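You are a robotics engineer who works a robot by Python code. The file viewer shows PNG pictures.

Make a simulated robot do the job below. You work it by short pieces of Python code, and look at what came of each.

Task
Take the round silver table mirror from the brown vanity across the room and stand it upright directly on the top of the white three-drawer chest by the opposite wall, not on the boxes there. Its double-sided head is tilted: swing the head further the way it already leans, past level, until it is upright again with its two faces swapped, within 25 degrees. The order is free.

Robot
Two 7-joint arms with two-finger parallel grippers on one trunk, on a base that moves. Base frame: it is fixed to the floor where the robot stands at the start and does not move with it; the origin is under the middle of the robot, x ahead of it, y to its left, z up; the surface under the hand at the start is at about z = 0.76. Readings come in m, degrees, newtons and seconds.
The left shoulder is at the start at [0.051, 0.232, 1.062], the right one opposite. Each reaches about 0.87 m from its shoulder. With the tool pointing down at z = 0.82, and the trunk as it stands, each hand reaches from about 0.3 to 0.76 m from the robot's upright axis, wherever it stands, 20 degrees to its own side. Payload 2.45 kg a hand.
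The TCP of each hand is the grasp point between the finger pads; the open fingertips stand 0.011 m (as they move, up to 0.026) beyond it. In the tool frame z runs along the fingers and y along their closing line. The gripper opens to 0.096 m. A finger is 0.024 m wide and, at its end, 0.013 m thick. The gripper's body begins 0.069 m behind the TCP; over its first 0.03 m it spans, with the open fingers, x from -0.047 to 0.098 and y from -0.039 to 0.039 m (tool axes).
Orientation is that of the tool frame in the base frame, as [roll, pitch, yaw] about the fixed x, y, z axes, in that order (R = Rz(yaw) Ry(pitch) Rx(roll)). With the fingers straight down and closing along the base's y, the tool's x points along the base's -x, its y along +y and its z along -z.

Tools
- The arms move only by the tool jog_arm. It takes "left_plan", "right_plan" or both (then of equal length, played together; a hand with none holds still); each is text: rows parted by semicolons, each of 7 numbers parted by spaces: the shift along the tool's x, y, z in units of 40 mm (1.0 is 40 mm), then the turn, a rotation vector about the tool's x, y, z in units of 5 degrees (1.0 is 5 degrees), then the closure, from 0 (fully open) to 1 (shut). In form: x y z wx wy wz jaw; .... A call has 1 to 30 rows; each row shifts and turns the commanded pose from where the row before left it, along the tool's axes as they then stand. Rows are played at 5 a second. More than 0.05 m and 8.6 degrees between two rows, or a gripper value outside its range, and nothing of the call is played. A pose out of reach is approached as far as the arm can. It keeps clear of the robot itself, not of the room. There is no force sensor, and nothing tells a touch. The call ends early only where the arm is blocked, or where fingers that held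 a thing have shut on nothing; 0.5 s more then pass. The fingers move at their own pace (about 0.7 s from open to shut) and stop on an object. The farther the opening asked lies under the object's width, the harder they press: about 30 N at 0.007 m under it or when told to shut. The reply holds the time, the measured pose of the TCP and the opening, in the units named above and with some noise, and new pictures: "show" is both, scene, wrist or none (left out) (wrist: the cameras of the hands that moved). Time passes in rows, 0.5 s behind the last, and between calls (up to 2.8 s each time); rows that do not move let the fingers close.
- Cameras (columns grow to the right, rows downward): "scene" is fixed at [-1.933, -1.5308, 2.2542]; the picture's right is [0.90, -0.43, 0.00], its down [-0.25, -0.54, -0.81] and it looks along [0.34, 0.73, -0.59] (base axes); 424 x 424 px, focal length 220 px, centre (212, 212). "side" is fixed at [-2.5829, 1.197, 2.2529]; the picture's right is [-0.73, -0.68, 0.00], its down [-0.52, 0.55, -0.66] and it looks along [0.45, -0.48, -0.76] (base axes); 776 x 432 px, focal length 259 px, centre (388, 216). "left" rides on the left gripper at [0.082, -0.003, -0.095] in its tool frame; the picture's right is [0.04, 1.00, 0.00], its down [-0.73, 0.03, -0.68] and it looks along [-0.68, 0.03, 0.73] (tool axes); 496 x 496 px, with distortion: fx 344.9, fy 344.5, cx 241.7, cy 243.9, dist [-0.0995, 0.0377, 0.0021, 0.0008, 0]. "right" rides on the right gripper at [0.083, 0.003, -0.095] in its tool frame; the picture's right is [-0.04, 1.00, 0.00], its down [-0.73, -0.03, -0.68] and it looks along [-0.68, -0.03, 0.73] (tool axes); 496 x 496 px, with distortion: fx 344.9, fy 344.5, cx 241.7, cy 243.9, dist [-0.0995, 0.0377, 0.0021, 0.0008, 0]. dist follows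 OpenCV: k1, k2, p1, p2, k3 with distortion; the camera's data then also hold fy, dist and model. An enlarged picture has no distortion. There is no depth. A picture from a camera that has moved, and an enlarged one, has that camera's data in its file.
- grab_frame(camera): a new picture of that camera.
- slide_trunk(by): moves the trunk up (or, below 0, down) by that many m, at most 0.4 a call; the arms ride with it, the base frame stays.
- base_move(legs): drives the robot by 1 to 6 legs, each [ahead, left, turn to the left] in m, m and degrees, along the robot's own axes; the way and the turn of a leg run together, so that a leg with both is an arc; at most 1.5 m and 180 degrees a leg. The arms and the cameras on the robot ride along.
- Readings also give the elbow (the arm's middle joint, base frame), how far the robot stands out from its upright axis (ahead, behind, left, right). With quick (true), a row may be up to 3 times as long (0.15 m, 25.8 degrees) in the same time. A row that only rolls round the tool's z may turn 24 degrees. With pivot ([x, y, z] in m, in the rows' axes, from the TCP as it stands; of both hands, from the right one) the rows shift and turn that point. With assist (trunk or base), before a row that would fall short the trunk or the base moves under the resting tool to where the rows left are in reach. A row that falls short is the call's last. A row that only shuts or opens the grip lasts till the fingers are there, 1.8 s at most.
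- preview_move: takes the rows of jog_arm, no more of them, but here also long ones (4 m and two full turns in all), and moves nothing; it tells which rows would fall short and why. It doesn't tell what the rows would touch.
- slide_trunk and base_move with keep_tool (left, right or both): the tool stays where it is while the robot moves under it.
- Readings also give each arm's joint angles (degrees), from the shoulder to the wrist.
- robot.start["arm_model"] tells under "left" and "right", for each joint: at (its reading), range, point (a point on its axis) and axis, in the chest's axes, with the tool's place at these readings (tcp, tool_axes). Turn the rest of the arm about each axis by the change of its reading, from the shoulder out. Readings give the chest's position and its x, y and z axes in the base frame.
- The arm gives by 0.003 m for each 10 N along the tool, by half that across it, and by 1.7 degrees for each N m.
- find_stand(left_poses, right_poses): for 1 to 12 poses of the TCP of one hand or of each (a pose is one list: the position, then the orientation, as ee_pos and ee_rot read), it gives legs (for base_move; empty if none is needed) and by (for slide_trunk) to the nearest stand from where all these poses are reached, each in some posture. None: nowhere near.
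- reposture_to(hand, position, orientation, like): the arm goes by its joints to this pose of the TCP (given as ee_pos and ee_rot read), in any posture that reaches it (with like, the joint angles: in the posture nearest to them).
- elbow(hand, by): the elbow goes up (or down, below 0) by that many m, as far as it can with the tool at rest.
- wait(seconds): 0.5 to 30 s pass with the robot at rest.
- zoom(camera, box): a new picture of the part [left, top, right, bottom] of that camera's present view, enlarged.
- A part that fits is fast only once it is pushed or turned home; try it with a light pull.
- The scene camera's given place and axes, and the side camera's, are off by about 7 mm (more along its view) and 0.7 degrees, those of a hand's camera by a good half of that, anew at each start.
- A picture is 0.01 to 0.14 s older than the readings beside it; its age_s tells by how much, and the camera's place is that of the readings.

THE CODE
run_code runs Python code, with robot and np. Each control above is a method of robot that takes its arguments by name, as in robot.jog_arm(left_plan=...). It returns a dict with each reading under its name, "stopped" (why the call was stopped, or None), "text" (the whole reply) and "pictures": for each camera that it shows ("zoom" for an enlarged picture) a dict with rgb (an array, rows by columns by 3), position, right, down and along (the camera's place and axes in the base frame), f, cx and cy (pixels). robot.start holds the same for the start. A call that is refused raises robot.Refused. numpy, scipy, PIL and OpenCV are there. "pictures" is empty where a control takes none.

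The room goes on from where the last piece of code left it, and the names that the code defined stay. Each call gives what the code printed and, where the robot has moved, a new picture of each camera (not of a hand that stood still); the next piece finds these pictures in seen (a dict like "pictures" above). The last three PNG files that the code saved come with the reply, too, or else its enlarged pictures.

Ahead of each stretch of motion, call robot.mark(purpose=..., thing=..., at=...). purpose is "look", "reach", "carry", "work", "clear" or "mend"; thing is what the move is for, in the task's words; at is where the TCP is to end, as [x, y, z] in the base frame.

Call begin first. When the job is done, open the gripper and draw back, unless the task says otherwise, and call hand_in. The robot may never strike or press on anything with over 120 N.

Request:
begin()

```text
The code runs in /workdir/runs/start0.
time: 0.0
left_ee_pos: [0.3128, 0.0109, 1.3322]
left_ee_rot: [-180.0, 0.0, 180.0]
left_width: 0.0963
left_joint angles: [167.5, 9.0, -103.2, 66.3, -25.0, 115.1, -115.3]
left_elbow: [0.18, 0.2547, 1.3819]
right_ee_pos: [0.3907, -0.2972, 1.2956]
right_ee_rot: [179.9, -0.1, -180.0]
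right_width: 0.0958
right_joint angles: [-3.6, 146.0, 44.2, 75.4, -36.7, 115.2, -152.5]
right_elbow: [0.1341, -0.4071, 1.3475]
trunk travel left (down, up): [-0.232, 0.335]
robot x, y, heading: [0.0014, -0.0019, -0.2]
stands out: [0.444, 0.276, 0.331, 0.49]
chest position: [0.034, -0.0024, 1.0642]
chest axes: [[0.9887, 0.0002, -0.15], [0.0, 1.0, 0.0016], [0.15, -0.0016, 0.9887]]
at 0 s; pictures: scene, right, left, side
```

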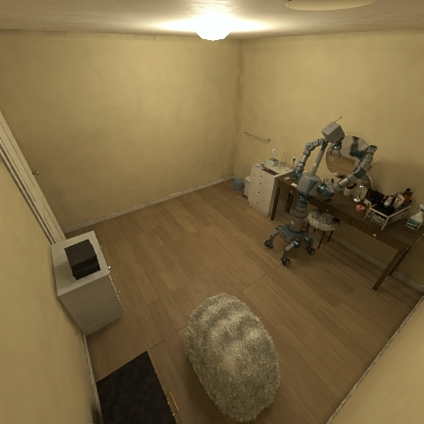

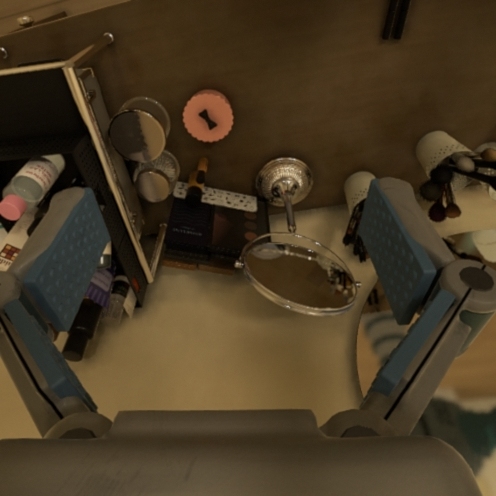

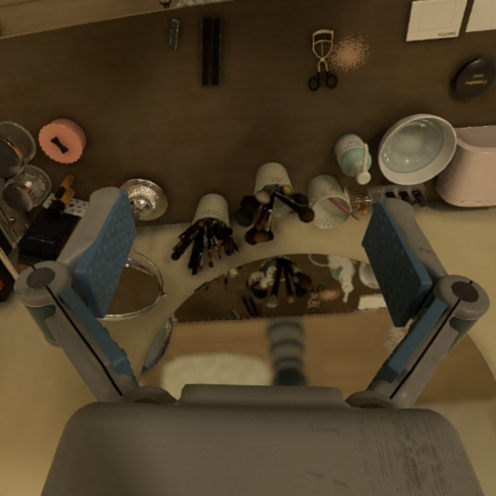

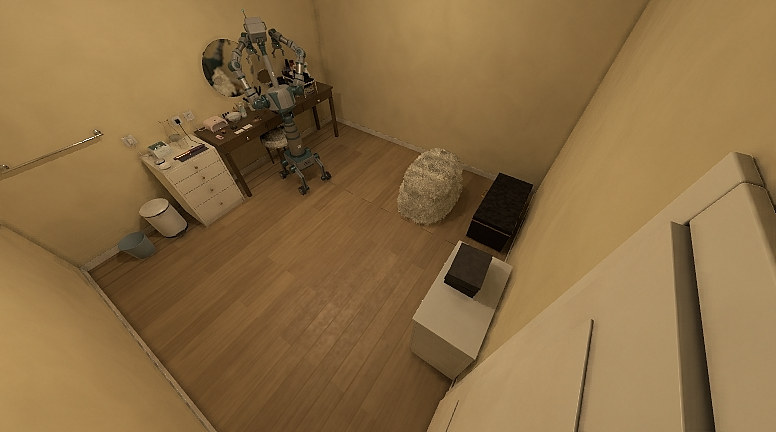

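```python
from PIL import Image
import json
S=robot.start
print(S.keys())
print(S['arm_model'])
for k,p in S['pictures'].items():
    print(k,{a:b for a,b in p.items() if a!='rgb'})
z1=robot.zoom(camera='right',box=[210,140,390,320])
z2=robot.zoom(camera='left',box=[60,160,240,340])
z3=robot.zoom(camera='scene',box=[320,160,400,240])
for i,z in enumerate([z1,z2,z3]):
    p=z['pictures']['zoom']; print({a:b for a,b in p.items() if a!='rgb'},p['rgb'].shape)
    Image.fromarray(p['rgb']).save(f'z{i}.png')
```

```text
dict_keys(['stopped', 'text', 'time', 'left_ee_pos', 'left_ee_rot', 'left_width', 'left_joint angles', 'left_elbow', 'right_ee_pos', 'right_ee_rot', 'right_width', 'right_joint angles', 'right_elbow', 'trunk travel left (down, up)', 'robot x, y, heading', 'stands out', 'chest position', 'chest axes', 'pictures', 'arm_model'])
{'left': {'at': [167.52, 9.01, -103.16, 66.31, -25.04, 115.12, -115.32], 'range': [[-66.0, 170.0], [-23.0, 147.0], [-147.0, 147.0], [2.0, 144.0], [-164.0, 164.0], [-115.0, 115.0], [-172.0, 172.0]], 'point': [[0.0163, 0.1631, 0.0006], [0.0163, 0.2341, 0.0005], [0.038, 0.2504, 0.0998], [0.0962, 0.2591, 0.3347], [0.1312, 0.1924, 0.4091], [0.1996, 0.0164, 0.5127], [0.208, 0.0162, 0.4584]], 'axis': [[-0.0002, -1.0, 0.0016], [-0.9771, 0.0006, 0.2128], [-0.2102, -0.158, -0.9648], [0.9439, 0.2242, -0.2424], [-0.3176, 0.8171, -0.4811], [0.8934, 0.4279, 0.137], [-0.1529, 0.0028, 0.9882]], 'slides': [False, False, False, False, False, False, False], 'tcp': [0.2312, 0.0158, 0.3086], 'tool_axes': [[-0.9882, -0.0002, -0.1529], [0.0002, 1.0, -0.0028], [0.1529, -0.0028, -0.9882]]}, 'right': {'at': [-3.65, 145.98, 44.18, 75.39, -36.66, 115.24, -152.51], 'range': [[-66.0, 170.0], [-23.0, 147.0], [-147.0, 147.0], [2.0, 144.0], [-164.0, 164.0], [-115.0, 115.0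], [-172.0, 172.0]], 'point': [[0.0162, -0.1597, 0.0011], [0.0162, -0.2307, 0.0012], [0.0213, -0.2881, 0.0865], [0.0558, -0.4047, 0.2959], [0.1254, -0.3831, 0.3727], [0.2823, -0.2929, 0.4896], [0.2907, -0.2931, 0.4353]], 'axis': [[-0.0002, -1.0, 0.0016], [-0.9982, 0.0003, 0.0603], [0.0498, -0.5582, 0.8282], [-0.6713, 0.5953, 0.4416], [0.7282, 0.4185, 0.5427], [-0.4559, 0.8871, -0.0724], [0.1523, -0.0023, -0.9883]], 'slides': [False, False, False, False, False, False, False], 'tcp': [0.3138, -0.2934, 0.2854], 'tool_axes': [[-0.9883, 0.0, -0.1523], [0.0004, 1.0, -0.0023], [0.1523, -0.0023, -0.9883]]}}
scene {'position': array([-1.933 , -1.5308,  2.2542]), 'right': array([ 0.9039, -0.4277,  0.    ]), 'down': array([-0.2534, -0.5355, -0.8056]), 'along': array([ 0.3446,  0.7282, -0.5924]), 'f': 220.5, 'cx': 212.0, 'cy': 212.0, 'age_s': 0.044}
right {'position': array([ 0.3096, -0.2943,  1.3891]), 'right': array([ 4.110e-02,  9.992e-01, -1.000e-04]), 'down': array([ 0.7347, -0.0301,  0.6777]), 'along': array([ 0.6771, -0.0279, -0.7353]), 'f': 344.9, 'cx': 241.7, 'cy': 243.9, 'fy': 344.5, 'dist': array([-0.0995,  0.0377,  0.0021,  0.0008,  0.    ]), 'model': 'radial', 'age_s': 0.031}
left {'position': array([0.2312, 0.0067, 1.4265]), 'right': array([-4.070e-02,  9.992e-01,  6.000e-04]), 'down': array([0.7338, 0.0295, 0.6787]), 'along': array([ 0.6781,  0.0281, -0.7344]), 'f': 344.9, 'cx': 241.7, 'cy': 243.9, 'fy': 344.5, 'dist': array([-0.0995,  0.0377,  0.0021,  0.0008,  0.    ]), 'model': 'radial', 'age_s': 0.037}
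side {'position': array([-2.5829,  1.197 ,  2.2529]), 'right': array([-0.7308, -0.6826,  0.    ]), 'down': array([-0.5156,  0.552 , -0.6553]), 'along': array([ 0.4473, -0.4789, -0.7554]), 'f': 259.0, 'cx': 388.0, 'cy': 216.0, 'age_s': 0.046}
{'position': array([ 0.3096, -0.2943,  1.3891]), 'right': array([ 4.110e-02,  9.992e-01, -1.000e-04]), 'down': array([ 0.7347, -0.0301,  0.6777]), 'along': array([ 0.6771, -0.0279, -0.7353]), 'f': 926.7, 'cx': 86.5, 'cy': 287.5, 'age_s': 0.031} (496, 496, 3)
{'position': array([0.2312, 0.0067, 1.4265]), 'right': array([-4.070e-02,  9.992e-01,  6.000e-04]), 'down': array([0.7338, 0.0295, 0.6787]), 'along': array([ 0.6781,  0.0281, -0.7344]), 'f': 917.9, 'cx': 500.3, 'cy': 232.0, 'age_s': 0.037} (496, 496, 3)
{'position': array([-1.933 , -1.5308,  2.2542]), 'right': array([ 0.9039, -0.4277,  0.    ]), 'down': array([-0.2534, -0.5355, -0.8056]), 'along': array([ 0.3446,  0.7282, -0.5924]), 'f': 1168.8, 'cx': -572.4, 'cy': 275.6, 'age_s': 0.044} (424, 424, 3)
at 0 s; pictures: z0.png, z1.png, z2.png
```

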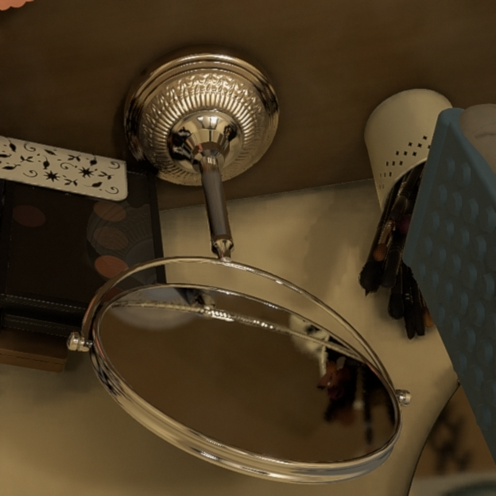

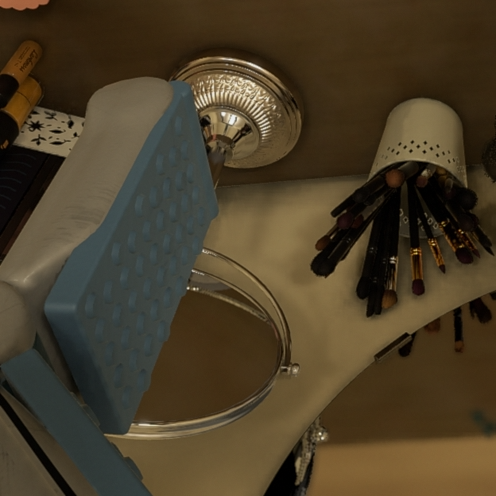

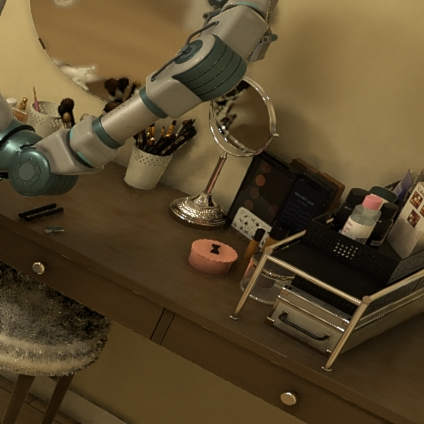

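```python
import cv2
from scipy.spatial.transform import Rotation as Rot
from scipy.optimize import least_squares
def ray(p,u,v):
    if 'dist' in p and p.get('dist') is not None:
        K=np.array([[p['f'],0,p['cx']],[0,p.get('fy',p['f']),p['cy']],[0,0,1]])
        x,y=cv2.undistortPoints(np.array([[[u,v]]],float),K,np.array(p['dist']))[0,0]
    else:
        x,y=(u-p['cx'])/p['f'],(v-p['cy'])/p['f']
    d=p['along']+x*p['right']+y*p['down']
    return np.array(p['position']),d/np.linalg.norm(d)
def proj(p,X):
    X=np.atleast_2d(X)-p['position']
    c=np.stack([X@p['right'],X@p['down'],X@p['along']],1)
    if 'dist' in p and p.get('dist') is not None:
        K=np.array([[p['f'],0,p['cx']],[0,p.get('fy',p['f']),p['cy']],[0,0,1]])
        return cv2.projectPoints(c,np.zeros(3),np.zeros(3),K,np.array(p['dist']))[0][:,0]
    return np.stack([p['cx']+p['f']*c[:,0]/c[:,2],p['cy']+p['f']*c[:,1]/c[:,2]],1)
def tri(*rs):
    A=np.zeros((3,3));b=np.zeros(3)
    for o,d in rs:
        M=np.eye(3)-np.outer(d,d);A+=M;b+=M@o
    X=np.linalg.solve(A,b)
    return X,[round(float(np.linalg.norm(np.cross(X-o,d))),4) for o,d in rs]
def onz(p,u,v,z):
    o,d=ray(p,u,v);return o+d*(z-o[2])/d[2]
def Z(cam,box,name=None,scale=2):
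    p=robot.zoom(camera=cam,box=box)['pictures']['zoom']
    if name:
        im=Image.fromarray(p['rgb']); im=im.resize((im.width*scale,im.height*scale),Image.LANCZOS); im.save(name)
    return p
np.set_printoptions(precision=4,suppress=True)
pR0,pL0,pS0=[z['pictures']['zoom'] for z in (z1,z2,z3)]
pS1=Z('scene',[345,168,383,206],'a.png')
pD1=Z('side',[240,55,310,115],'b.png',1)
pR1=Z('right',[228,200,368,340],'c.png')
print(pD1['rgb'].shape)
print(tri(ray(pR0,404,397),ray(pL0,290,370)))
```

```text
(432, 776, 3)
(array([ 0.7459, -0.1197,  1.02  ]), [0.0012, 0.0012])
at 0 s; pictures: a.png, b.png, c.png
```

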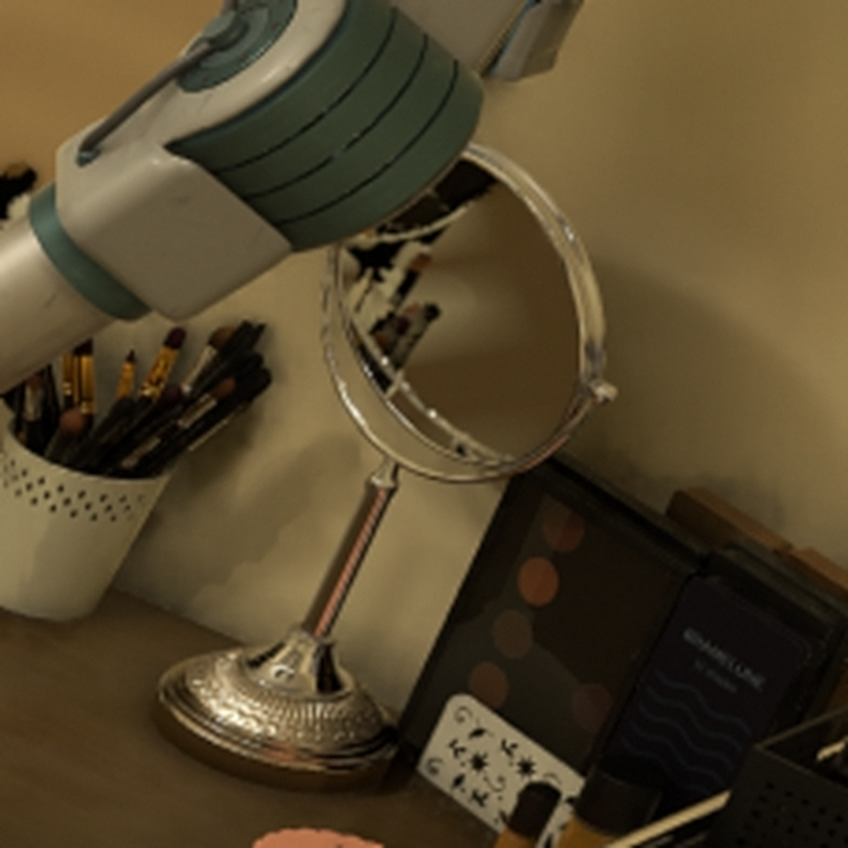

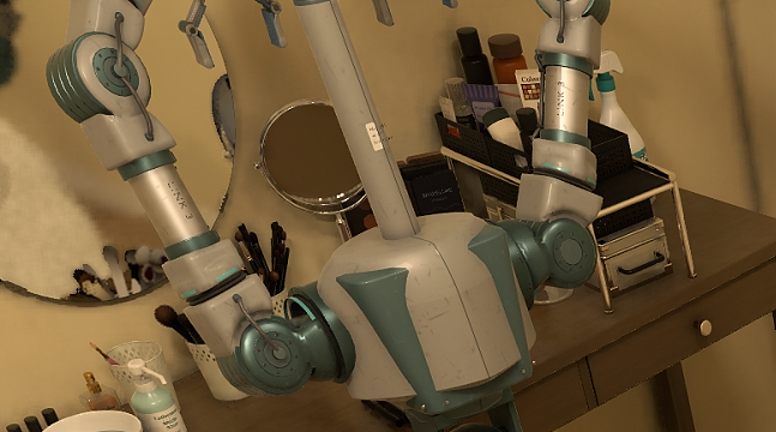

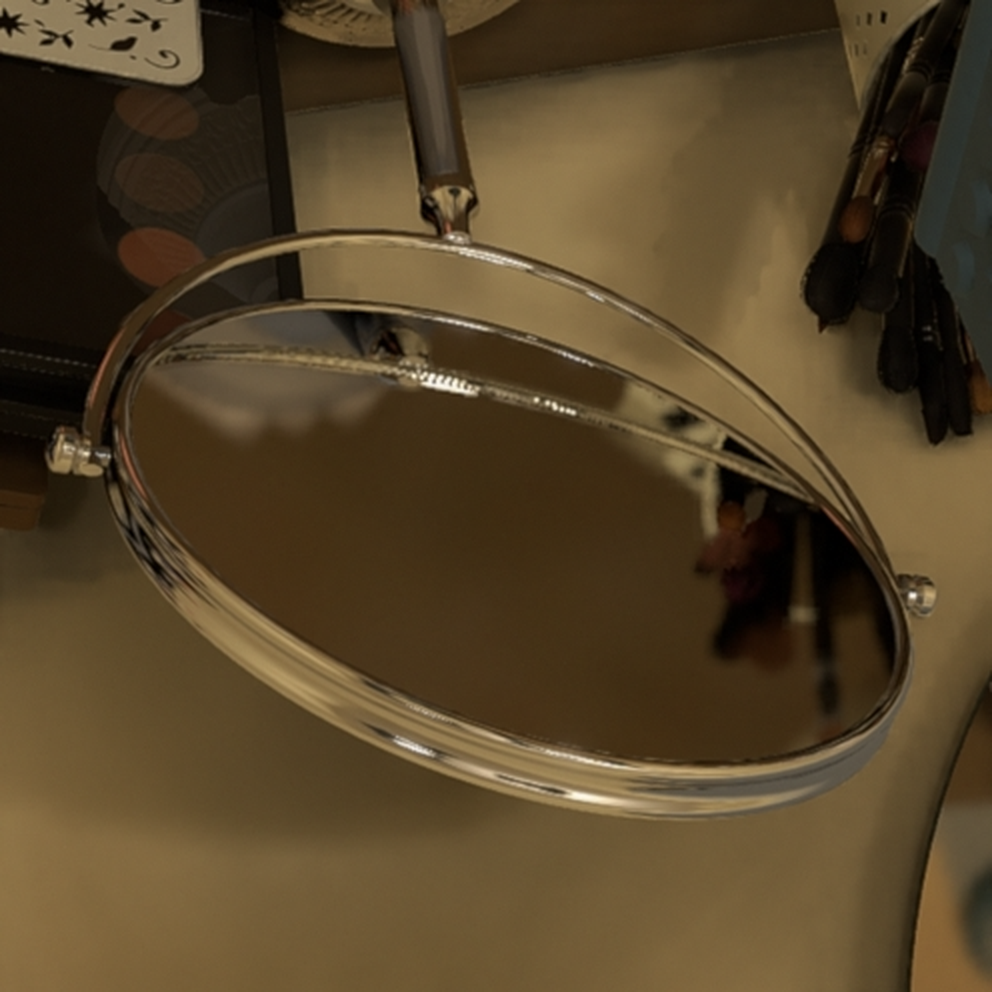

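```python
A=onz(pR0,404,397,1.02);B=onz(pR0,75,342,1.02);print(A,B,(A+B)/2,np.linalg.norm(A-B),np.degrees(np.arctan2(*(A-B)[:2])))
print(tri(ray(pR0,75,342),ray(pS1,604/2,392/2)))
print('stem top',tri(ray(pR0,225,260),ray(pS1,393/2,460/2)))
print('stem low',tri(ray(pR0,209,153),ray(pS1,316/2,636/2),ray(pL0,220,148)))
print(tri(ray(pR0,209,153),ray(pL0,220,148)))
for z in (.76,.77):
  print('foot',onz(pR0,202,117,z),onz(pR0,124,125,z),onz(pR0,280,110,z),onz(pR0,200,48,z))
  print('wall',onz(pR0,162,210,z),onz(pR0,368,180,z))
pr=S['pictures']['right'];pl=S['pictures']['left']
print('front',onz(pl,0,38,.76),onz(pl,230,1,.76),onz(pr,0,34,.76),onz(pr,130,0,.76))
pC1=Z('side',[400,225,540,385],'a.png',2)
pC2=Z('scene',[35,220,145,340],'b.png',2)
pD2=Z('side',[252,62,284,94],'c.png',1)
```

```text
[ 0.7478 -0.1192  1.02  ] [ 0.6916 -0.3166  1.02  ] [ 0.7197 -0.2179  1.02  ] 0.2052911404169473 15.8910925395438
(array([ 0.6988, -0.3106,  0.9992]), [0.0121, 0.0121])
stem top (array([ 0.7393, -0.2076,  0.8897]), [0.0086, 0.0086])
stem low (array([ 0.7259, -0.2143,  0.7854]), [0.0016, 0.0074, 0.0061])
(array([ 0.7249, -0.216 ,  0.7919]), [0.0023, 0.0023])
foot [ 0.7098 -0.2196  0.76  ] [ 0.7146 -0.2812  0.76  ] [ 0.7059 -0.1587  0.76  ] [ 0.6497 -0.2236  0.76  ]
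wall [ 0.8013 -0.2498  0.76  ] [ 0.7767 -0.0786  0.76  ]
foot [ 0.7034 -0.2207  0.77  ] [ 0.7082 -0.2814  0.77  ] [ 0.6996 -0.1608  0.77  ] [ 0.6443 -0.2248  0.77  ]
wall [ 0.7935 -0.2505  0.77  ] [ 0.7693 -0.082   0.77  ]
front [ 0.3667 -0.4151  0.76  ] [ 0.3045 -0.0093  0.76  ] [ 0.398  -0.6991  0.76  ] [ 0.3663 -0.4703  0.76  ]
at 0 s; pictures: a.png, b.png, c.png
```

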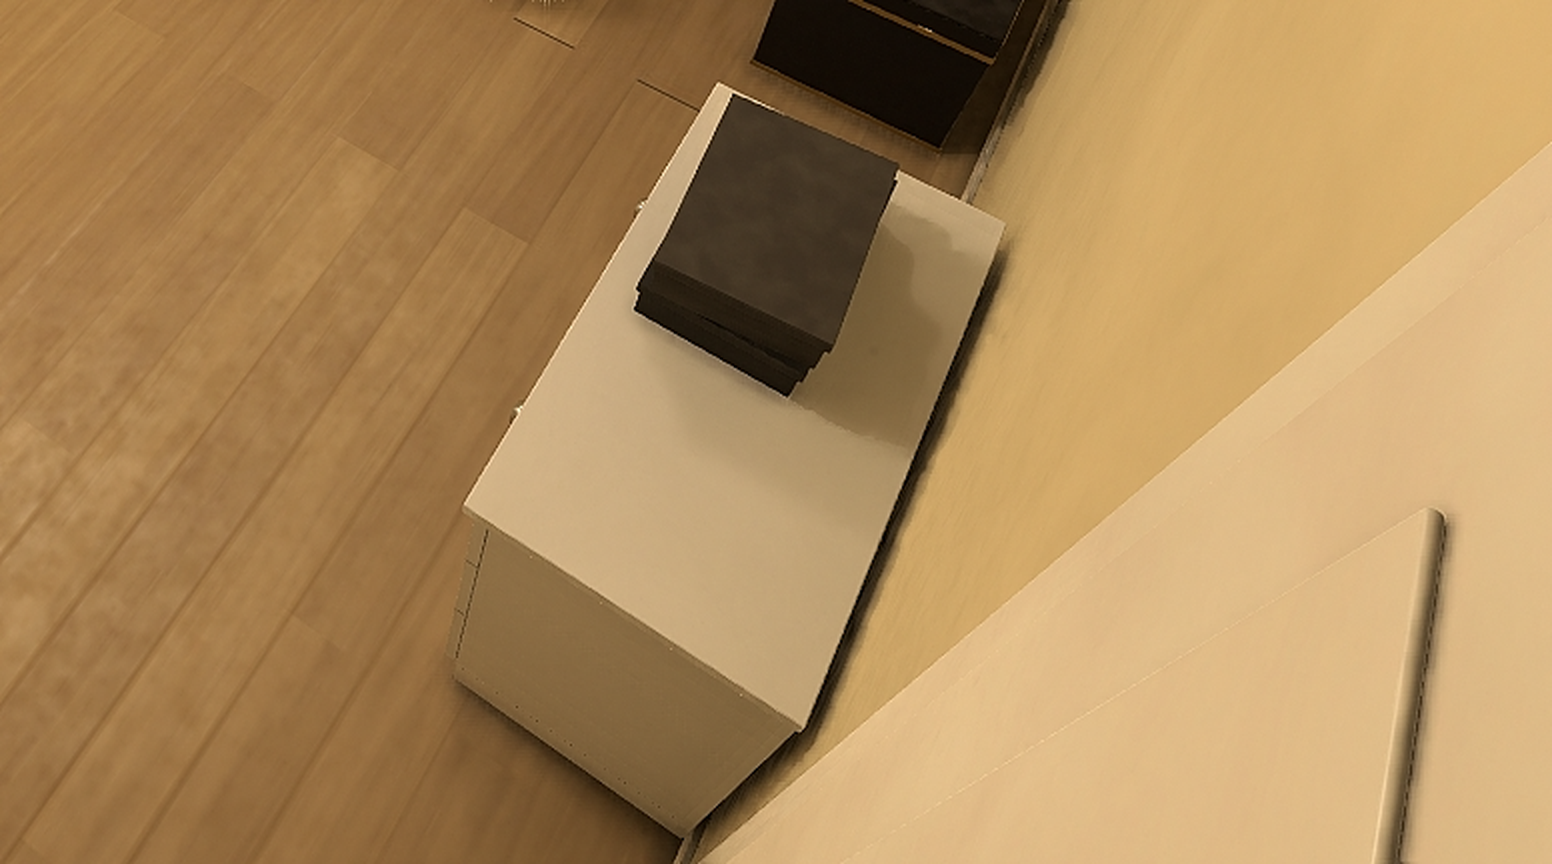

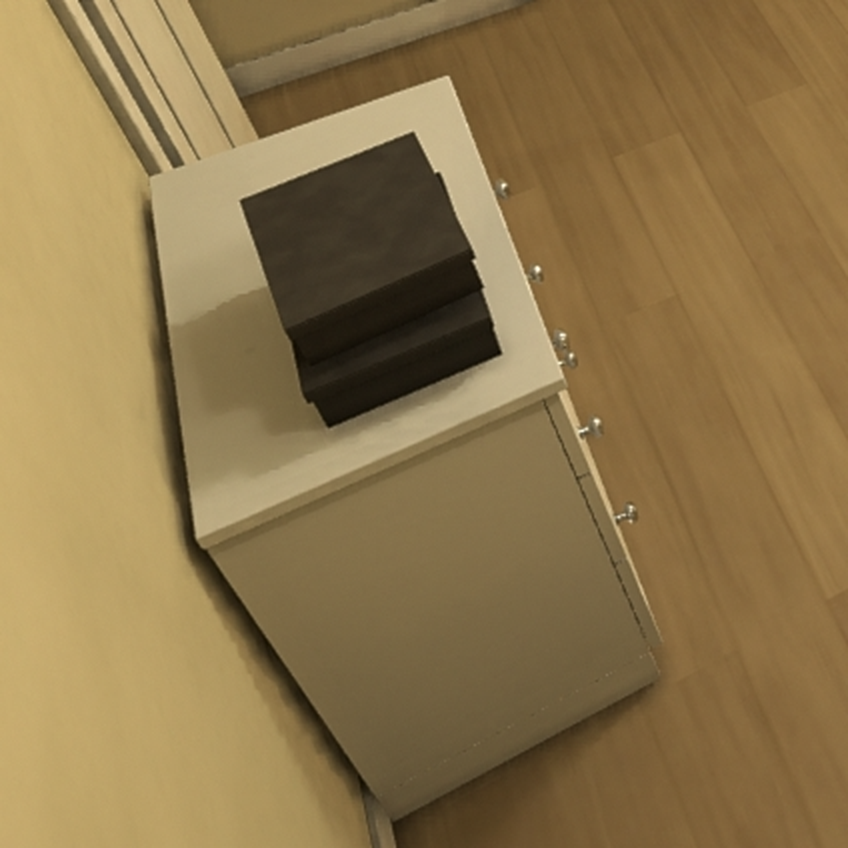

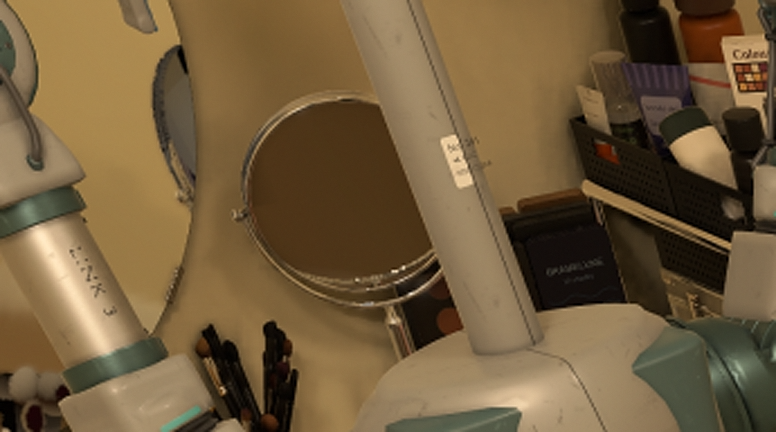

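```python
pts=np.array([(130,420),(160,350),(300,308),(450,320),(600,368),(750,450),(850,540),(897,640),(860,725),(740,762),(600,752),(430,702),(270,612),(170,510)])/2
C0=(A+B)/2; ax=(A-B)/np.linalg.norm(A-B); fw=np.cross(ax,[0,0,1]); print(ax,fw)
def res(q,h):
    t,r=q[:2]
    n=-fw*np.cos(t)+np.array([0,0,1])*np.sin(t)  # front normal; t>0 face looks up (top leans away)
    c=C0+n*h+ax*q[2]
    out=[]
    for u,v in pts:
        o,d=ray(pR1,u,v);X=o+d*((c-o)@n)/(d@n);out.append(np.linalg.norm(X-c)-r)
    return out
for h in (0,.004,.006,.008):
  for t0 in (-0.3,1.5):
    s=least_squares(res,[t0,.09,0],args=(h,));print(h,np.degrees(s.x[0]),s.x[1:],np.std(s.fun))
cs={'FL(+y,front)':((464,505),(449,76)),'FR(-y,front)':((719,83),(565,381)),'BR':((1006,223),(197,540)),'BL':((803,728),(150,178))}
for k,(a,b) in cs.items(): print(k,tri(ray(pC1,a[0]/2,a[1]/2),ray(pC2,b[0]/2,b[1]/2)))
for a,b in [((652,260),(414,132)),((733,94),(474,250)),((900,163),(287,330)),((834,343),(241,200))]: print('box',tri(ray(pC1,a[0]/2,a[1]/2),ray(pC2,b[0]/2,b[1]/2)))
print(onz(pC1,455/2,678/2,0),onz(pC2,657/2,680/2,0))
```

```text
[0.2738 0.9618 0.    ] [ 0.9618 -0.2738  0.    ]
0 -12.151225238197213 [0.0867 0.0034] 0.006227935408236381
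0 78.17354747340252 [0.0773 0.0071] 0.01934268752525151
0.004 -14.328963806314855 [0.0883 0.0008] 0.0021839911276425542
0.004 86.05043517243614 [0.08  0.006] 0.01875387836809753
0.006 -14.948856213666566 [ 0.0886 -0.0007] 0.0013159710525373924
0.006 88.11771334641702 [0.0807 0.0051] 0.018480932649184642
0.008 -15.171876973394781 [ 0.0885 -0.0022] 0.0032072747440870515
0.008 89.40872103527565 [0.0811 0.004 ] 0.01826584710301512
FL(+y,front) (array([-2.3172,  0.6835,  0.6528]), [0.0102, 0.0102])
FR(-y,front) (array([-2.2066, -0.01  ,  0.6526]), [0.0102, 0.0102])
BR (array([-2.6018, -0.0729,  0.6575]), [0.0117, 0.0117])
BL (array([-2.7131,  0.6203,  0.6542]), [0.0099, 0.0099])
box (array([-2.3254,  0.3695,  0.8046]), [0.0115, 0.0115])
box (array([-2.2646,  0.106 ,  0.8034]), [0.0095, 0.0095])
box (array([-2.4677,  0.0578,  0.8079]), [0.0089, 0.0089])
box (array([-2.5285,  0.3189,  0.8081]), [0.0095, 0.0095])
[-2.3447  0.6797  0.    ] [-2.2576 -0.0303  0.    ]
at 0 s; pictures: none, as the robot has not moved
```

```python
ps=S['pictures']['scene'];pd=S['pictures']['side']
for h in ('left','right'):
    print(proj(ps,np.array(S[h+'_ee_pos'])+[0,0,.1]),proj(pd,np.array(S[h+'_ee_pos'])+[0,0,.1]))
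g1=Z('scene',[325,120,395,190],'a.png',2)
g2=Z('side',[235,15,305,65],'b.png',2)
g3=Z('scene',[250,110,420,280],'c.png',2)
```

```text
[[338.7939 144.2397]] [[251.7276  48.083 ]]
[[369.0866 156.2949]] [[277.105   43.2674]]
at 0 s; pictures: a.png, b.png, c.png
```

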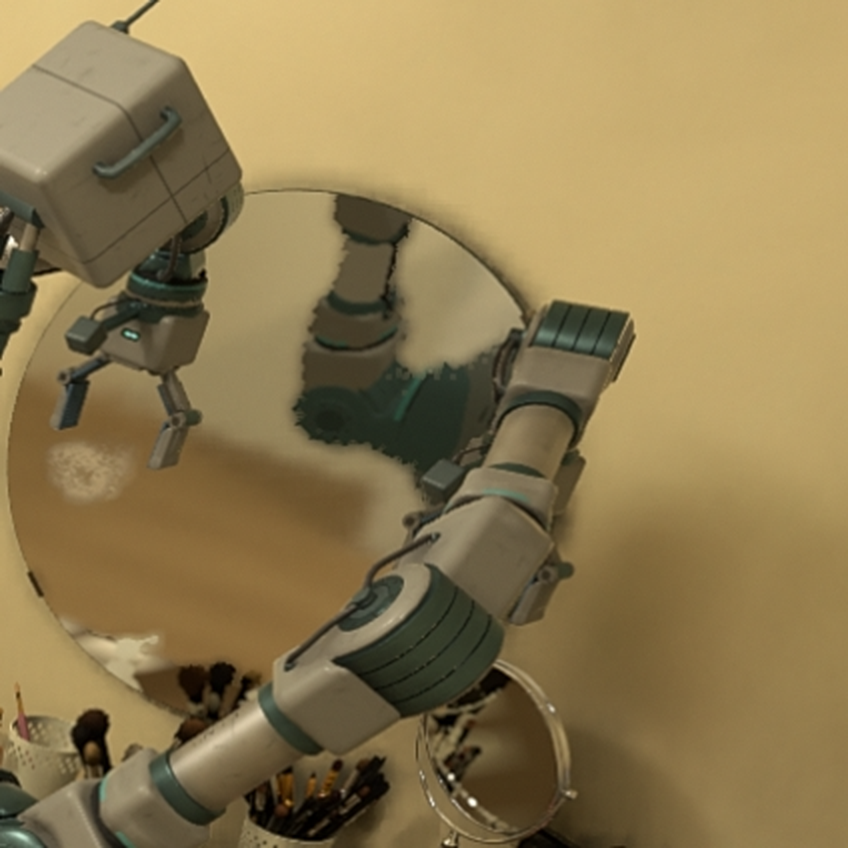

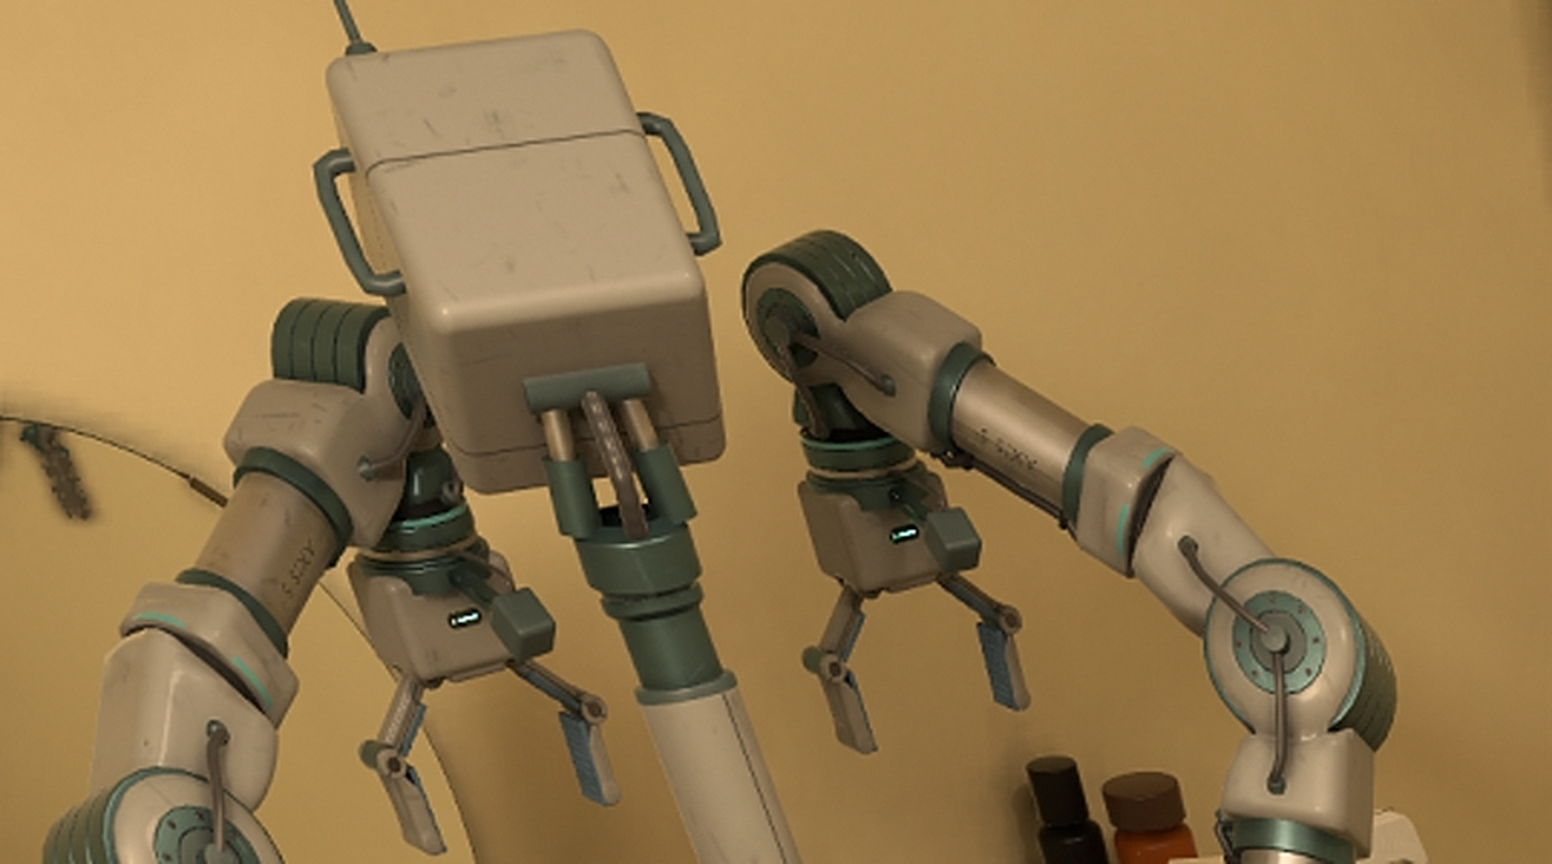

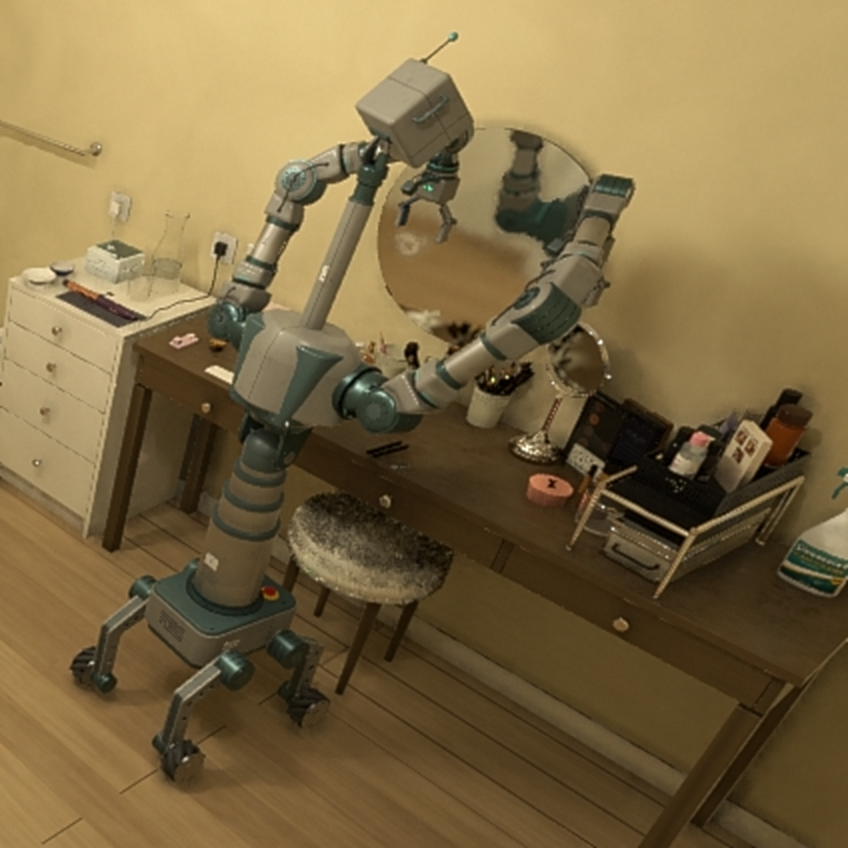

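```python
from scipy.spatial.transform import Slerp
AM=S['arm_model']
def fk(h,q,st,full=False):
    m=AM[h];R=np.eye(3);t=np.zeros(3);P=[]
    for i in range(7):
        a=np.array(m['axis'][i]);p=np.array(m['point'][i])
        P.append(R@p+t)
        Ri=Rot.from_rotvec(a/np.linalg.norm(a)*np.radians(q[i]-m['at'][i])).as_matrix()
        t=t+R@(p-Ri@p);R=R@Ri
    Rc=np.array(st['chest axes']).T;pc=np.array(st['chest position'])
    pos=Rc@(R@np.array(m['tcp'])+t)+pc;Rt=Rc@R@np.array(m['tool_axes']).T
    if full: return pos,Rt,np.array([Rc@p+pc for p in P])
    return pos,Rt
def pose(st,h): return np.array(st[h+'_ee_pos']),Rot.from_euler('xyz',st[h+'_ee_rot'],degrees=True).as_matrix()
def eul(R): return Rot.from_matrix(R).as_euler('xyz',degrees=True)
def ori(yaw,pitch,roll=0):
    # fingers along heading yaw, pitched down; roll 0: camera below
    y,p=np.radians([yaw,pitch])
    z=np.array([np.cos(y)*np.cos(p),np.sin(y)*np.cos(p),-np.sin(p)]);Y=np.array([-np.sin(y),np.cos(y),0])
    return np.stack([np.cross(Y,z),Y,z],1)@Rot.from_euler('z',roll,degrees=True).as_matrix()
def ik(h,p,R,q0,st,w=2e-5):
    rg=np.array(AM[h]['range']);q0=np.clip(q0,rg[:,0]+.01,rg[:,1]-.01)
    def f(q):
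        a,B=fk(h,q,st);return np.r_[a-p,.2*Rot.from_matrix(B@R.T).as_rotvec(),w*(q-q0)]
    s=least_squares(f,q0,bounds=(rg[:,0],rg[:,1]));return s.x,np.linalg.norm(s.fun[:6])
def rows(p,R,path):
    out=[]
    for p2,R2,j in path:
        d=R.T@(p2-p)/.04;w=np.degrees(Rot.from_matrix(R.T@R2).as_rotvec())/5
        out.append(' '.join(f'{x:.4f}' for x in [*d,*w,j]));p,R=p2,R2
    return '; '.join(out)
def line(p,R,p2,R2,j,n=None,j0=None,ds=.04,da=7):
    if n is None: n=max(1,int(np.ceil(max(np.linalg.norm(p2-p)/ds,np.degrees(Rot.from_matrix(R.T@R2).magnitude())/da))))
    sl=Slerp([0,1],Rot.from_matrix([R,R2]));j0=j if j0 is None else j0
    return [(p+(p2-p)*s,sl(s).as_matrix(),j0+(j-j0)*s) for s in np.arange(1,n+1)/n]
for h in ('left','right'): print(fk(h,S[h+'_joint angles'],S,True))
def zaxis(p,u,v,xy):
    o,d=ray(p,u,v);t=(np.array(xy)-o[:2])@d[:2]/(d[:2]@d[:2]);return o+t*d
for uv in [(225,260),(222,240),(209,153),(205,133)]: print(uv,zaxis(pR0,*uv,C0[:2]))
for uv in [(393,460),(382,482),(316,636),(295,675),(278,728)]: print('scene',uv,zaxis(pS1,uv[0]/2,uv[1]/2,C0[:2]))
print('scene knob',zaxis(pS1,302,196,B[:2]))
print('stem width',np.linalg.norm(zaxis(pR1,408/2,120/2,C0[:2])-zaxis(pR1,460/2,112/2,C0[:2])))
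p0,R0=pose(S,'right')
for roll,pit in ((0,30),(180,0)):
    Rg=ori(-16,pit,roll);pg=np.array([.72,-.218,.84])
    path=line(p0,R0,pg-.12*Rg[:,2],Rg,.4,n=24)+line(pg-.12*Rg[:,2],Rg,pg,Rg,.4)
    r=robot.preview_move(right_plan=rows(p0,R0,path));print(r)
    q=np.array(S['right_joint angles'])
    for a,b,_ in path:
        q,e=ik('right',a,b,q,S)
    print(q.round(),e,fk('right',q,S,True)[2][3])
```

```text
(array([0.3091, 0.0129, 1.3345]), array([[-1.    , -0.0009,  0.0021],
       [-0.0009,  1.    , -0.0015],
       [-0.0021, -0.0015, -1.    ]]), array([[0.0502, 0.1607, 1.0626],
       [0.0502, 0.2317, 1.0626],
       [0.0866, 0.2478, 1.1576],
       [0.1794, 0.2561, 1.3811],
       [0.2253, 0.1893, 1.4492],
       [0.3086, 0.0132, 1.541 ],
       [0.3087, 0.0131, 1.4861]]))
(array([ 0.387 , -0.296 ,  1.2992]), array([[-1.    ,  0.0001,  0.0042],
       [ 0.0001,  1.    , -0.0013],
       [-0.0042, -0.0014, -1.    ]]), array([[ 0.0502, -0.1621,  1.0626],
       [ 0.0502, -0.2331,  1.0626],
       [ 0.068 , -0.2906,  1.1461],
       [ 0.1333, -0.4075,  1.3479],
       [ 0.2136, -0.3859,  1.4135],
       [ 0.3861, -0.2957,  1.5058],
       [ 0.3864, -0.2959,  1.4508]]))
(225, 260) [ 0.7198 -0.2184  0.9206]
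(222, 240) [ 0.7198 -0.2182  0.8997]
(209, 153) [ 0.7196 -0.217   0.7956]
(205, 133) [ 0.7197 -0.2175  0.7678]
scene (393, 460) [ 0.716  -0.2104  0.896 ]
scene (382, 482) [ 0.7158 -0.2101  0.8821]
scene (316, 636) [ 0.717  -0.2123  0.7838]
scene (295, 675) [ 0.7164 -0.2112  0.7575]
scene (278, 728) [ 0.7179 -0.2143  0.7233]
scene knob [ 0.6868 -0.3063  0.9943]
stem width 0.014269583661874218
{'stopped': None, 'text': 'right hand would fall short: row 26, 27 (row 26: joint 1, 2 at its end (1 is at the shoulder); short by 0.031 m and 0.0 degrees; another posture of the arm reaches the last pose; with assist the robot looks for a place from which the rows are in reach)', 'right hand would fall short': 'row 26, 27 (row 26: joint 1, 2 at its end (1 is at the shoulder); short by 0.031 m and 0.0 degrees; another posture of the arm reaches the last pose; with assist the robot looks for a place from which the rows are in reach)', 'pictures': {}}
[ -66.  147.   49.   94. -150.   53.  -68.] 0.030417171856393692 [ 0.3448 -0.4007  1.124 ]
{'stopped': None, 'text': 'right hand would fall short: row 8, 9, 10, 11, 12, 13, 14, 15, 16, 17, 18, 19, 20, 21, 22, 23, 24, 26 (row 8: joint 2, 6 at its end (1 is at the shoulder); short by 0.021 m and 7.0 degrees; another posture of the arm reaches the last pose; with assist the robot looks for a place from which the rows are in reach)', 'right hand would fall short': 'row 8, 9, 10, 11, 12, 13, 14, 15, 16, 17, 18, 19, 20, 21, 22, 23, 24, 26 (row 8: joint 2, 6 at its end (1 is at the shoulder); short by 0.021 m and 7.0 degrees; another posture of the arm reaches the last pose; with assist the robot looks for a place from which the rows are in reach)', 'pictures': {}}
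[ -56.  147.   31.  109. -164.   66. -172.] 0.22663890777347434 [ 0.3292 -0.4068  1.166 ]
at 0 s; pictures: scene, side
```

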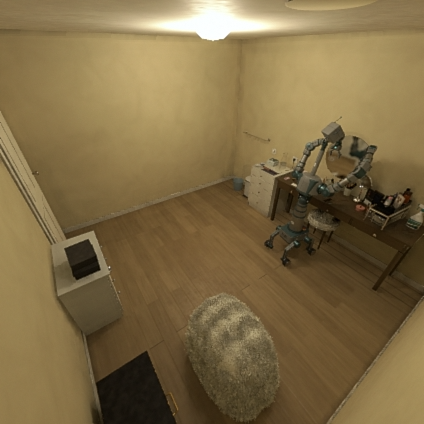

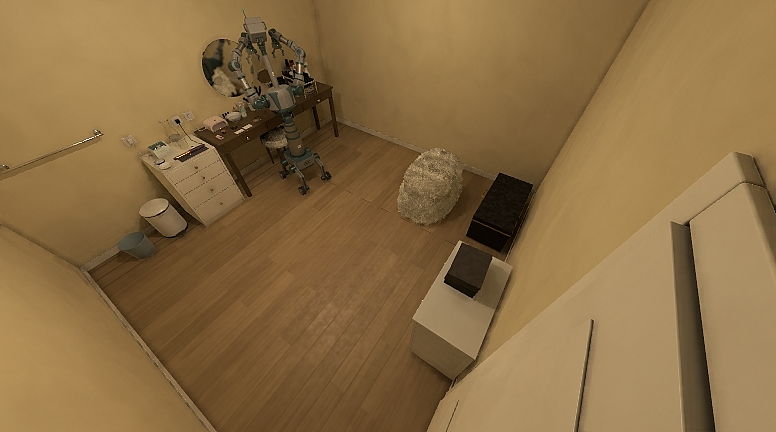

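```python
rng=np.random.default_rng(0)
def sols(h,p,R,st,n=40):
    rg=np.array(AM[h]['range']);out=[]
    for i in range(n):
        q,e=ik(h,p,R,rng.uniform(rg[:,0],rg[:,1]),st,w=1e-6)
        if e<1e-3: out.append((q,fk(h,q,st,True)[2][3],np.minimum(q-rg[:,0],rg[:,1]-q).min()))
    return out
for roll,pit in ((0,30),(180,3)):
    Rg=ori(-16,pit,roll);pg=np.array([.72,-.218,.84])
    print(roll)
    for q,e,m in sorted(sols('right',pg,Rg,S),key=lambda s:s[1][2]): 
        if e[1]<-.2: print(q.round(),e.round(2),round(m))
tR=Z('right',[350,0,440,90],'a.png',1);tL=Z('left',[165,5,255,95],'b.png',1)
```

```text
0
[ 43.  -3.  -7.  88. -21. -67.  22.] [ 0.27 -0.21  0.8 ] 20
[  44.    1.  -12.   88.  161.   69. -153.] [ 0.27 -0.23  0.8 ] 3
[  45.    5.  -17.   88.  164.   70. -148.] [ 0.28 -0.26  0.8 ] 0
[ 62.  29. -54.  88.   4. -73.  64.] [ 0.31 -0.38  0.89] 42
[ 65.  31. -60.  88.   7. -73.  68.] [ 0.32 -0.38  0.91] 42
[ 73.  33. -72.  88.  12. -72.  76.] [ 0.33 -0.4   0.94] 43
[  81.   35.  -84.   88. -164.   70.  -97.] [ 0.34 -0.4   0.97] 0
[  81.   35.  -84.   88. -164.   70.  -97.] [ 0.34 -0.4   0.97] 0
[ 83.  35. -86.  88.  17. -70.  85.] [ 0.34 -0.4   0.98] 45
[ 83.  35. -87.  88.  17. -69.  85.] [ 0.34 -0.4   0.99] 46
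[ 84.  35. -88.  88.  18. -69.  86.] [ 0.34 -0.4   0.99] 46
[  85.   35.  -91.   88. -161.   69.  -93.] [ 0.34 -0.4   0.99] 3
[  92.   34. -101.   88.   22.  -67.   94.] [ 0.35 -0.4   1.03] 46
[  92.   34. -101.   88. -158.   67.  -86.] [ 0.35 -0.4   1.03] 6
[ 104.   31. -118.   88. -152.   62.  -75.] [ 0.36 -0.39  1.08] 12
[ 117.   21. -142.   88.   35.  -53.  122.] [ 0.37 -0.34  1.15] 5
180
[  40.   15.  -32.   87.  -43.  -50. -114.] [ 0.25 -0.31  0.79] 38
[  43.   19.  -38.   87.  -41.  -54. -109.] [ 0.26 -0.33  0.8 ] 42
[ 46.  23. -44.  87. 141.  57.  76.] [ 0.26 -0.35  0.82] 23
[  48.   25.  -49.   87.  -37.  -59. -101.] [ 0.27 -0.36  0.83] 48
[ 56.  30. -63.  87. -32. -64. -92.] [ 0.29 -0.38  0.86] 51
[ 61.  31. -70.  87. -29. -66. -88.] [ 0.3  -0.39  0.88] 49
[ 63.  32. -73.  87. -28. -67. -86.] [ 0.3  -0.39  0.89] 48
[ 66.  33. -77.  87. 153.  68.  96.] [ 0.31 -0.39  0.9 ] 11
[ 68.  33. -80.  87. 155.  69.  98.] [ 0.31 -0.39  0.91] 9
[ 70.  33. -84.  87. 156.  70. 100.] [ 0.32 -0.4   0.92] 8
[ 73.  33. -89.  87. 158.  71. 103.] [ 0.33 -0.4   0.94] 6
[ 76.  33. -93.  87. 160.  72. 106.] [ 0.33 -0.4   0.95] 4
[ 81.  33. -99.  87. -17. -73. -70.] [ 0.34 -0.39  0.96] 42
[  81.   33. -100.   87.  -17.  -74.  -70.] [ 0.34 -0.39  0.97] 41
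[  81.   33. -100.   87.  -17.  -74.  -70.] [ 0.34 -0.39  0.97] 41
[  88.   31. -110.   87.  -13.  -75.  -64.] [ 0.35 -0.39  0.99] 37
at 0 s; pictures: a.png, b.png
```

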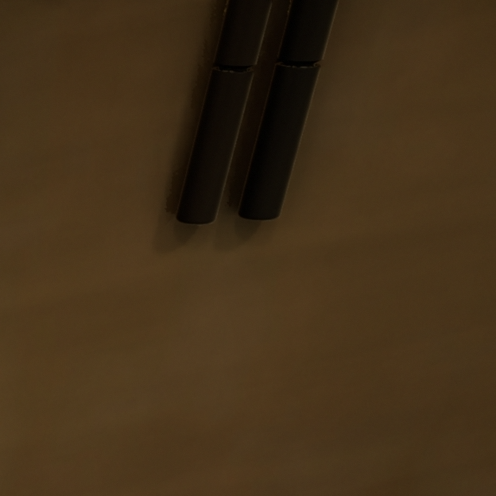

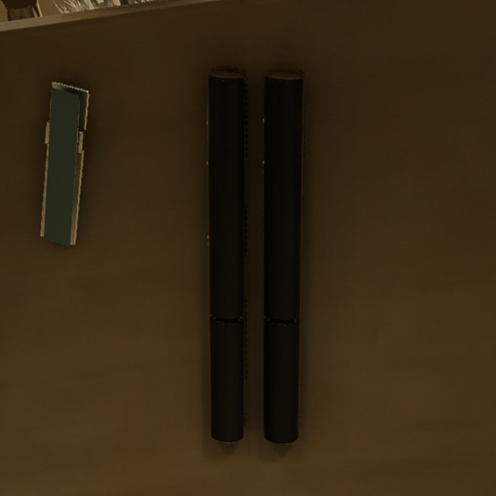

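```python
print(tri(ray(tR,196,222),ray(tL,227,440)),tri(ray(tR,298,64),ray(tL,282,322)))
def stz(dz):
    s=dict(S);s['chest position']=list(np.array(S['chest position'])+[0,0,dz]);return s
def track(h,path,q,st,show=False):
    E=[]
    rg=np.array(AM[h]['range'])
    for a,b,_ in path:
        push=np.clip(rg[:,0]+15-q,0,2)-np.clip(q-rg[:,1]+15,0,2)
        q,e=ik(h,a,b,q+push,st);E.append(e)
        if show: print(a.round(3),q.round(),round(e,4),fk(h,q,st,True)[2][3].round(2))
    return q,max(E)
for dz in (-.05,-.1,-.15,-.2):
    st=stz(dz);Rg=ori(-16,30);pg=np.array([.72,-.218,.84]);pp=pg-.12*fw+[0,0,.03]
    path=line(p0+[0,0,dz],R0,pp,Rg,.4,n=20)+line(pp,Rg,pg,Rg,.4)
    q,e=track('right',path,np.array(S['right_joint angles']),st);print(dz,q.round(),round(e,4),fk('right',q,st,True)[2][3])
    for X,yw in (([.6,-.05,.74],30),([.6,-.15,.74],20),([.65,-.1,.74],30)):
        q2,e=track('right',line(pg,Rg,np.array(X),ori(yw,30),1),q,st);print('   ',X,yw,q2.round(),round(e,4))
print(robot.find_stand(right_poses=[[*pg,*eul(Rg)]]))
```

```text
(array([ 0.4441, -0.0554,  0.7444]), [0.0032, 0.0032]) (array([ 0.4023, -0.0344,  0.7452]), [0.0037, 0.0037])
-0.05 [ -66.  147.   56.   93. -146.   59.  -76.] 0.0124 [ 0.3452 -0.3988  1.0772]
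    [0.6, -0.05, 0.74] 30 [ -66.  147.   48.  110. -164.   31.  -79.] 0.0447
    [0.6, -0.15, 0.74] 20 [ -66.  142.   45.  112. -164.   40.  -75.] 0.0293
    [0.65, -0.1, 0.74] 30 [ -66.  147.   45.  101. -164.   23.  -80.] 0.0348
-0.1 [ -66.  147.   64.   92. -141.   64.  -84.] 0.0 [ 0.345  -0.3972  1.0324]
    [0.6, -0.05, 0.74] 30 [ -66.  147.   52.  112. -164.   36.  -80.] 0.0161
    [0.6, -0.15, 0.74] 20 [ -66.  136.   51.  116. -164.   42.  -81.] 0.0117
    [0.65, -0.1, 0.74] 30 [ -66.  146.   50.  102. -164.   26.  -81.] 0.01
-0.15 [ -60.  147.   64.   92. -135.   65.  -88.] 0.0 [ 0.3368 -0.3972  1.0108]
    [0.6, -0.05, 0.74] 30 [ -66.  145.   59.  114. -159.   40.  -86.] 0.0
    [0.6, -0.15, 0.74] 20 [ -66.  132.   58.  119. -160.   43.  -88.] 0.0
    [0.65, -0.1, 0.74] 30 [ -66.  141.   57.  105. -156.   28.  -93.] 0.0
-0.2 [ -56.  147.   66.   90. -130.   66.  -94.] 0.0 [ 0.3291 -0.3967  0.9814]
    [0.6, -0.05, 0.74] 30 [ -63.  143.   64.  115. -148.   40.  -95.] 0.0
    [0.6, -0.15, 0.74] 20 [ -60.  131.   60.  120. -149.   44.  -95.] 0.0
    [0.65, -0.1, 0.74] 30 [ -62.  140.   61.  106. -142.   29. -105.] 0.0
{'stopped': None, 'text': 'legs: []\nby: 0.0', 'legs': [], 'by': 0.0, 'pictures': {}}
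at 0 s; pictures: scene, side
```

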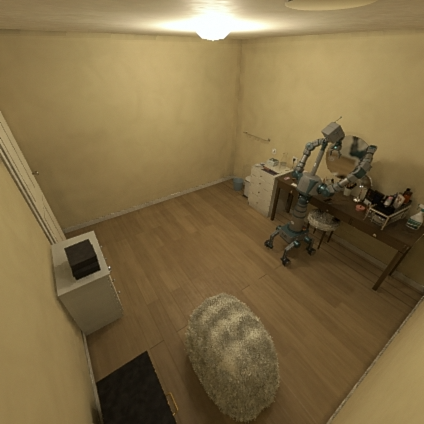

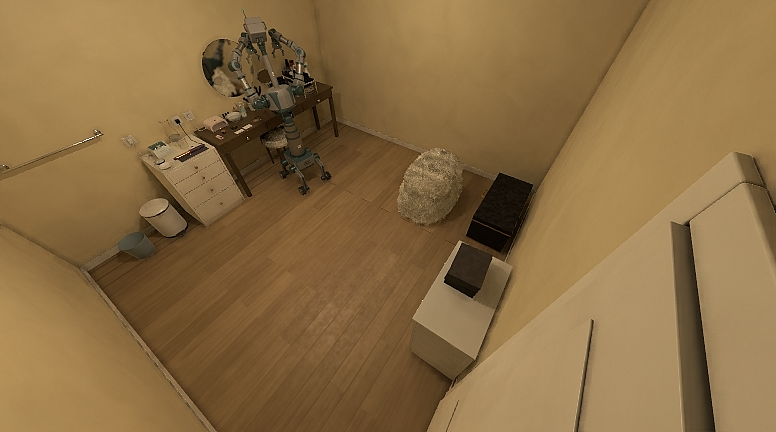

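```python
robot.mark(purpose='reach',thing='stem of the round silver table mirror',at=[0.72,-0.218,0.84])
st=robot.slide_trunk(by=-0.16);print(st['text'])
def around(cam,X,half,name,scale=2):
    p=robot.grab_frame(camera=cam)['pictures'][cam];u,v=proj(p,np.array(X))[0]
    H,W=p['rgb'].shape[:2];u=np.clip(u,half,W-half);v=np.clip(v,half,H-half)
    return Z(cam,[int(u-half),int(v-half),int(u+half),int(v+half)],name,scale)
pR2=around('right',[.72,-.218,.9],115,'a.png')
pL2=around('left',[.72,-.218,.9],115,'b.png')
```

```text
time: 2.5
left_ee_pos: [0.4179, 0.0121, 1.0978]
left_ee_rot: [179.9, -13.8, -180.0]
left_width: 0.0963
left_joint angles: [169.7, 9.6, -102.0, 67.7, -24.9, 114.9, -113.9]
left_elbow: [0.3019, 0.2601, 1.1757]
right_ee_pos: [0.3891, -0.298, 1.1372]
right_ee_rot: [-179.9, 0.1, 180.0]
right_width: 0.0958
right_joint angles: [22.3, 144.4, 39.3, 83.4, -31.9, 115.6, -150.6]
right_elbow: [0.1391, -0.4171, 1.1847]
trunk travel left (down, up): [-0.072, 0.495]
robot x, y, heading: [0.0015, -0.0019, -0.2]
stands out: [0.524, 0.276, 0.334, 0.5]
chest position: [0.0907, -0.001, 0.9046]
chest axes: [[0.9104, 0.0006, -0.4138], [0.0, 1.0, 0.0015], [0.4138, -0.0014, 0.9104]]
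the left hand was carried 0.104 m aside
at 3 s; pictures: scene, right, left, side, a.png, b.png
```

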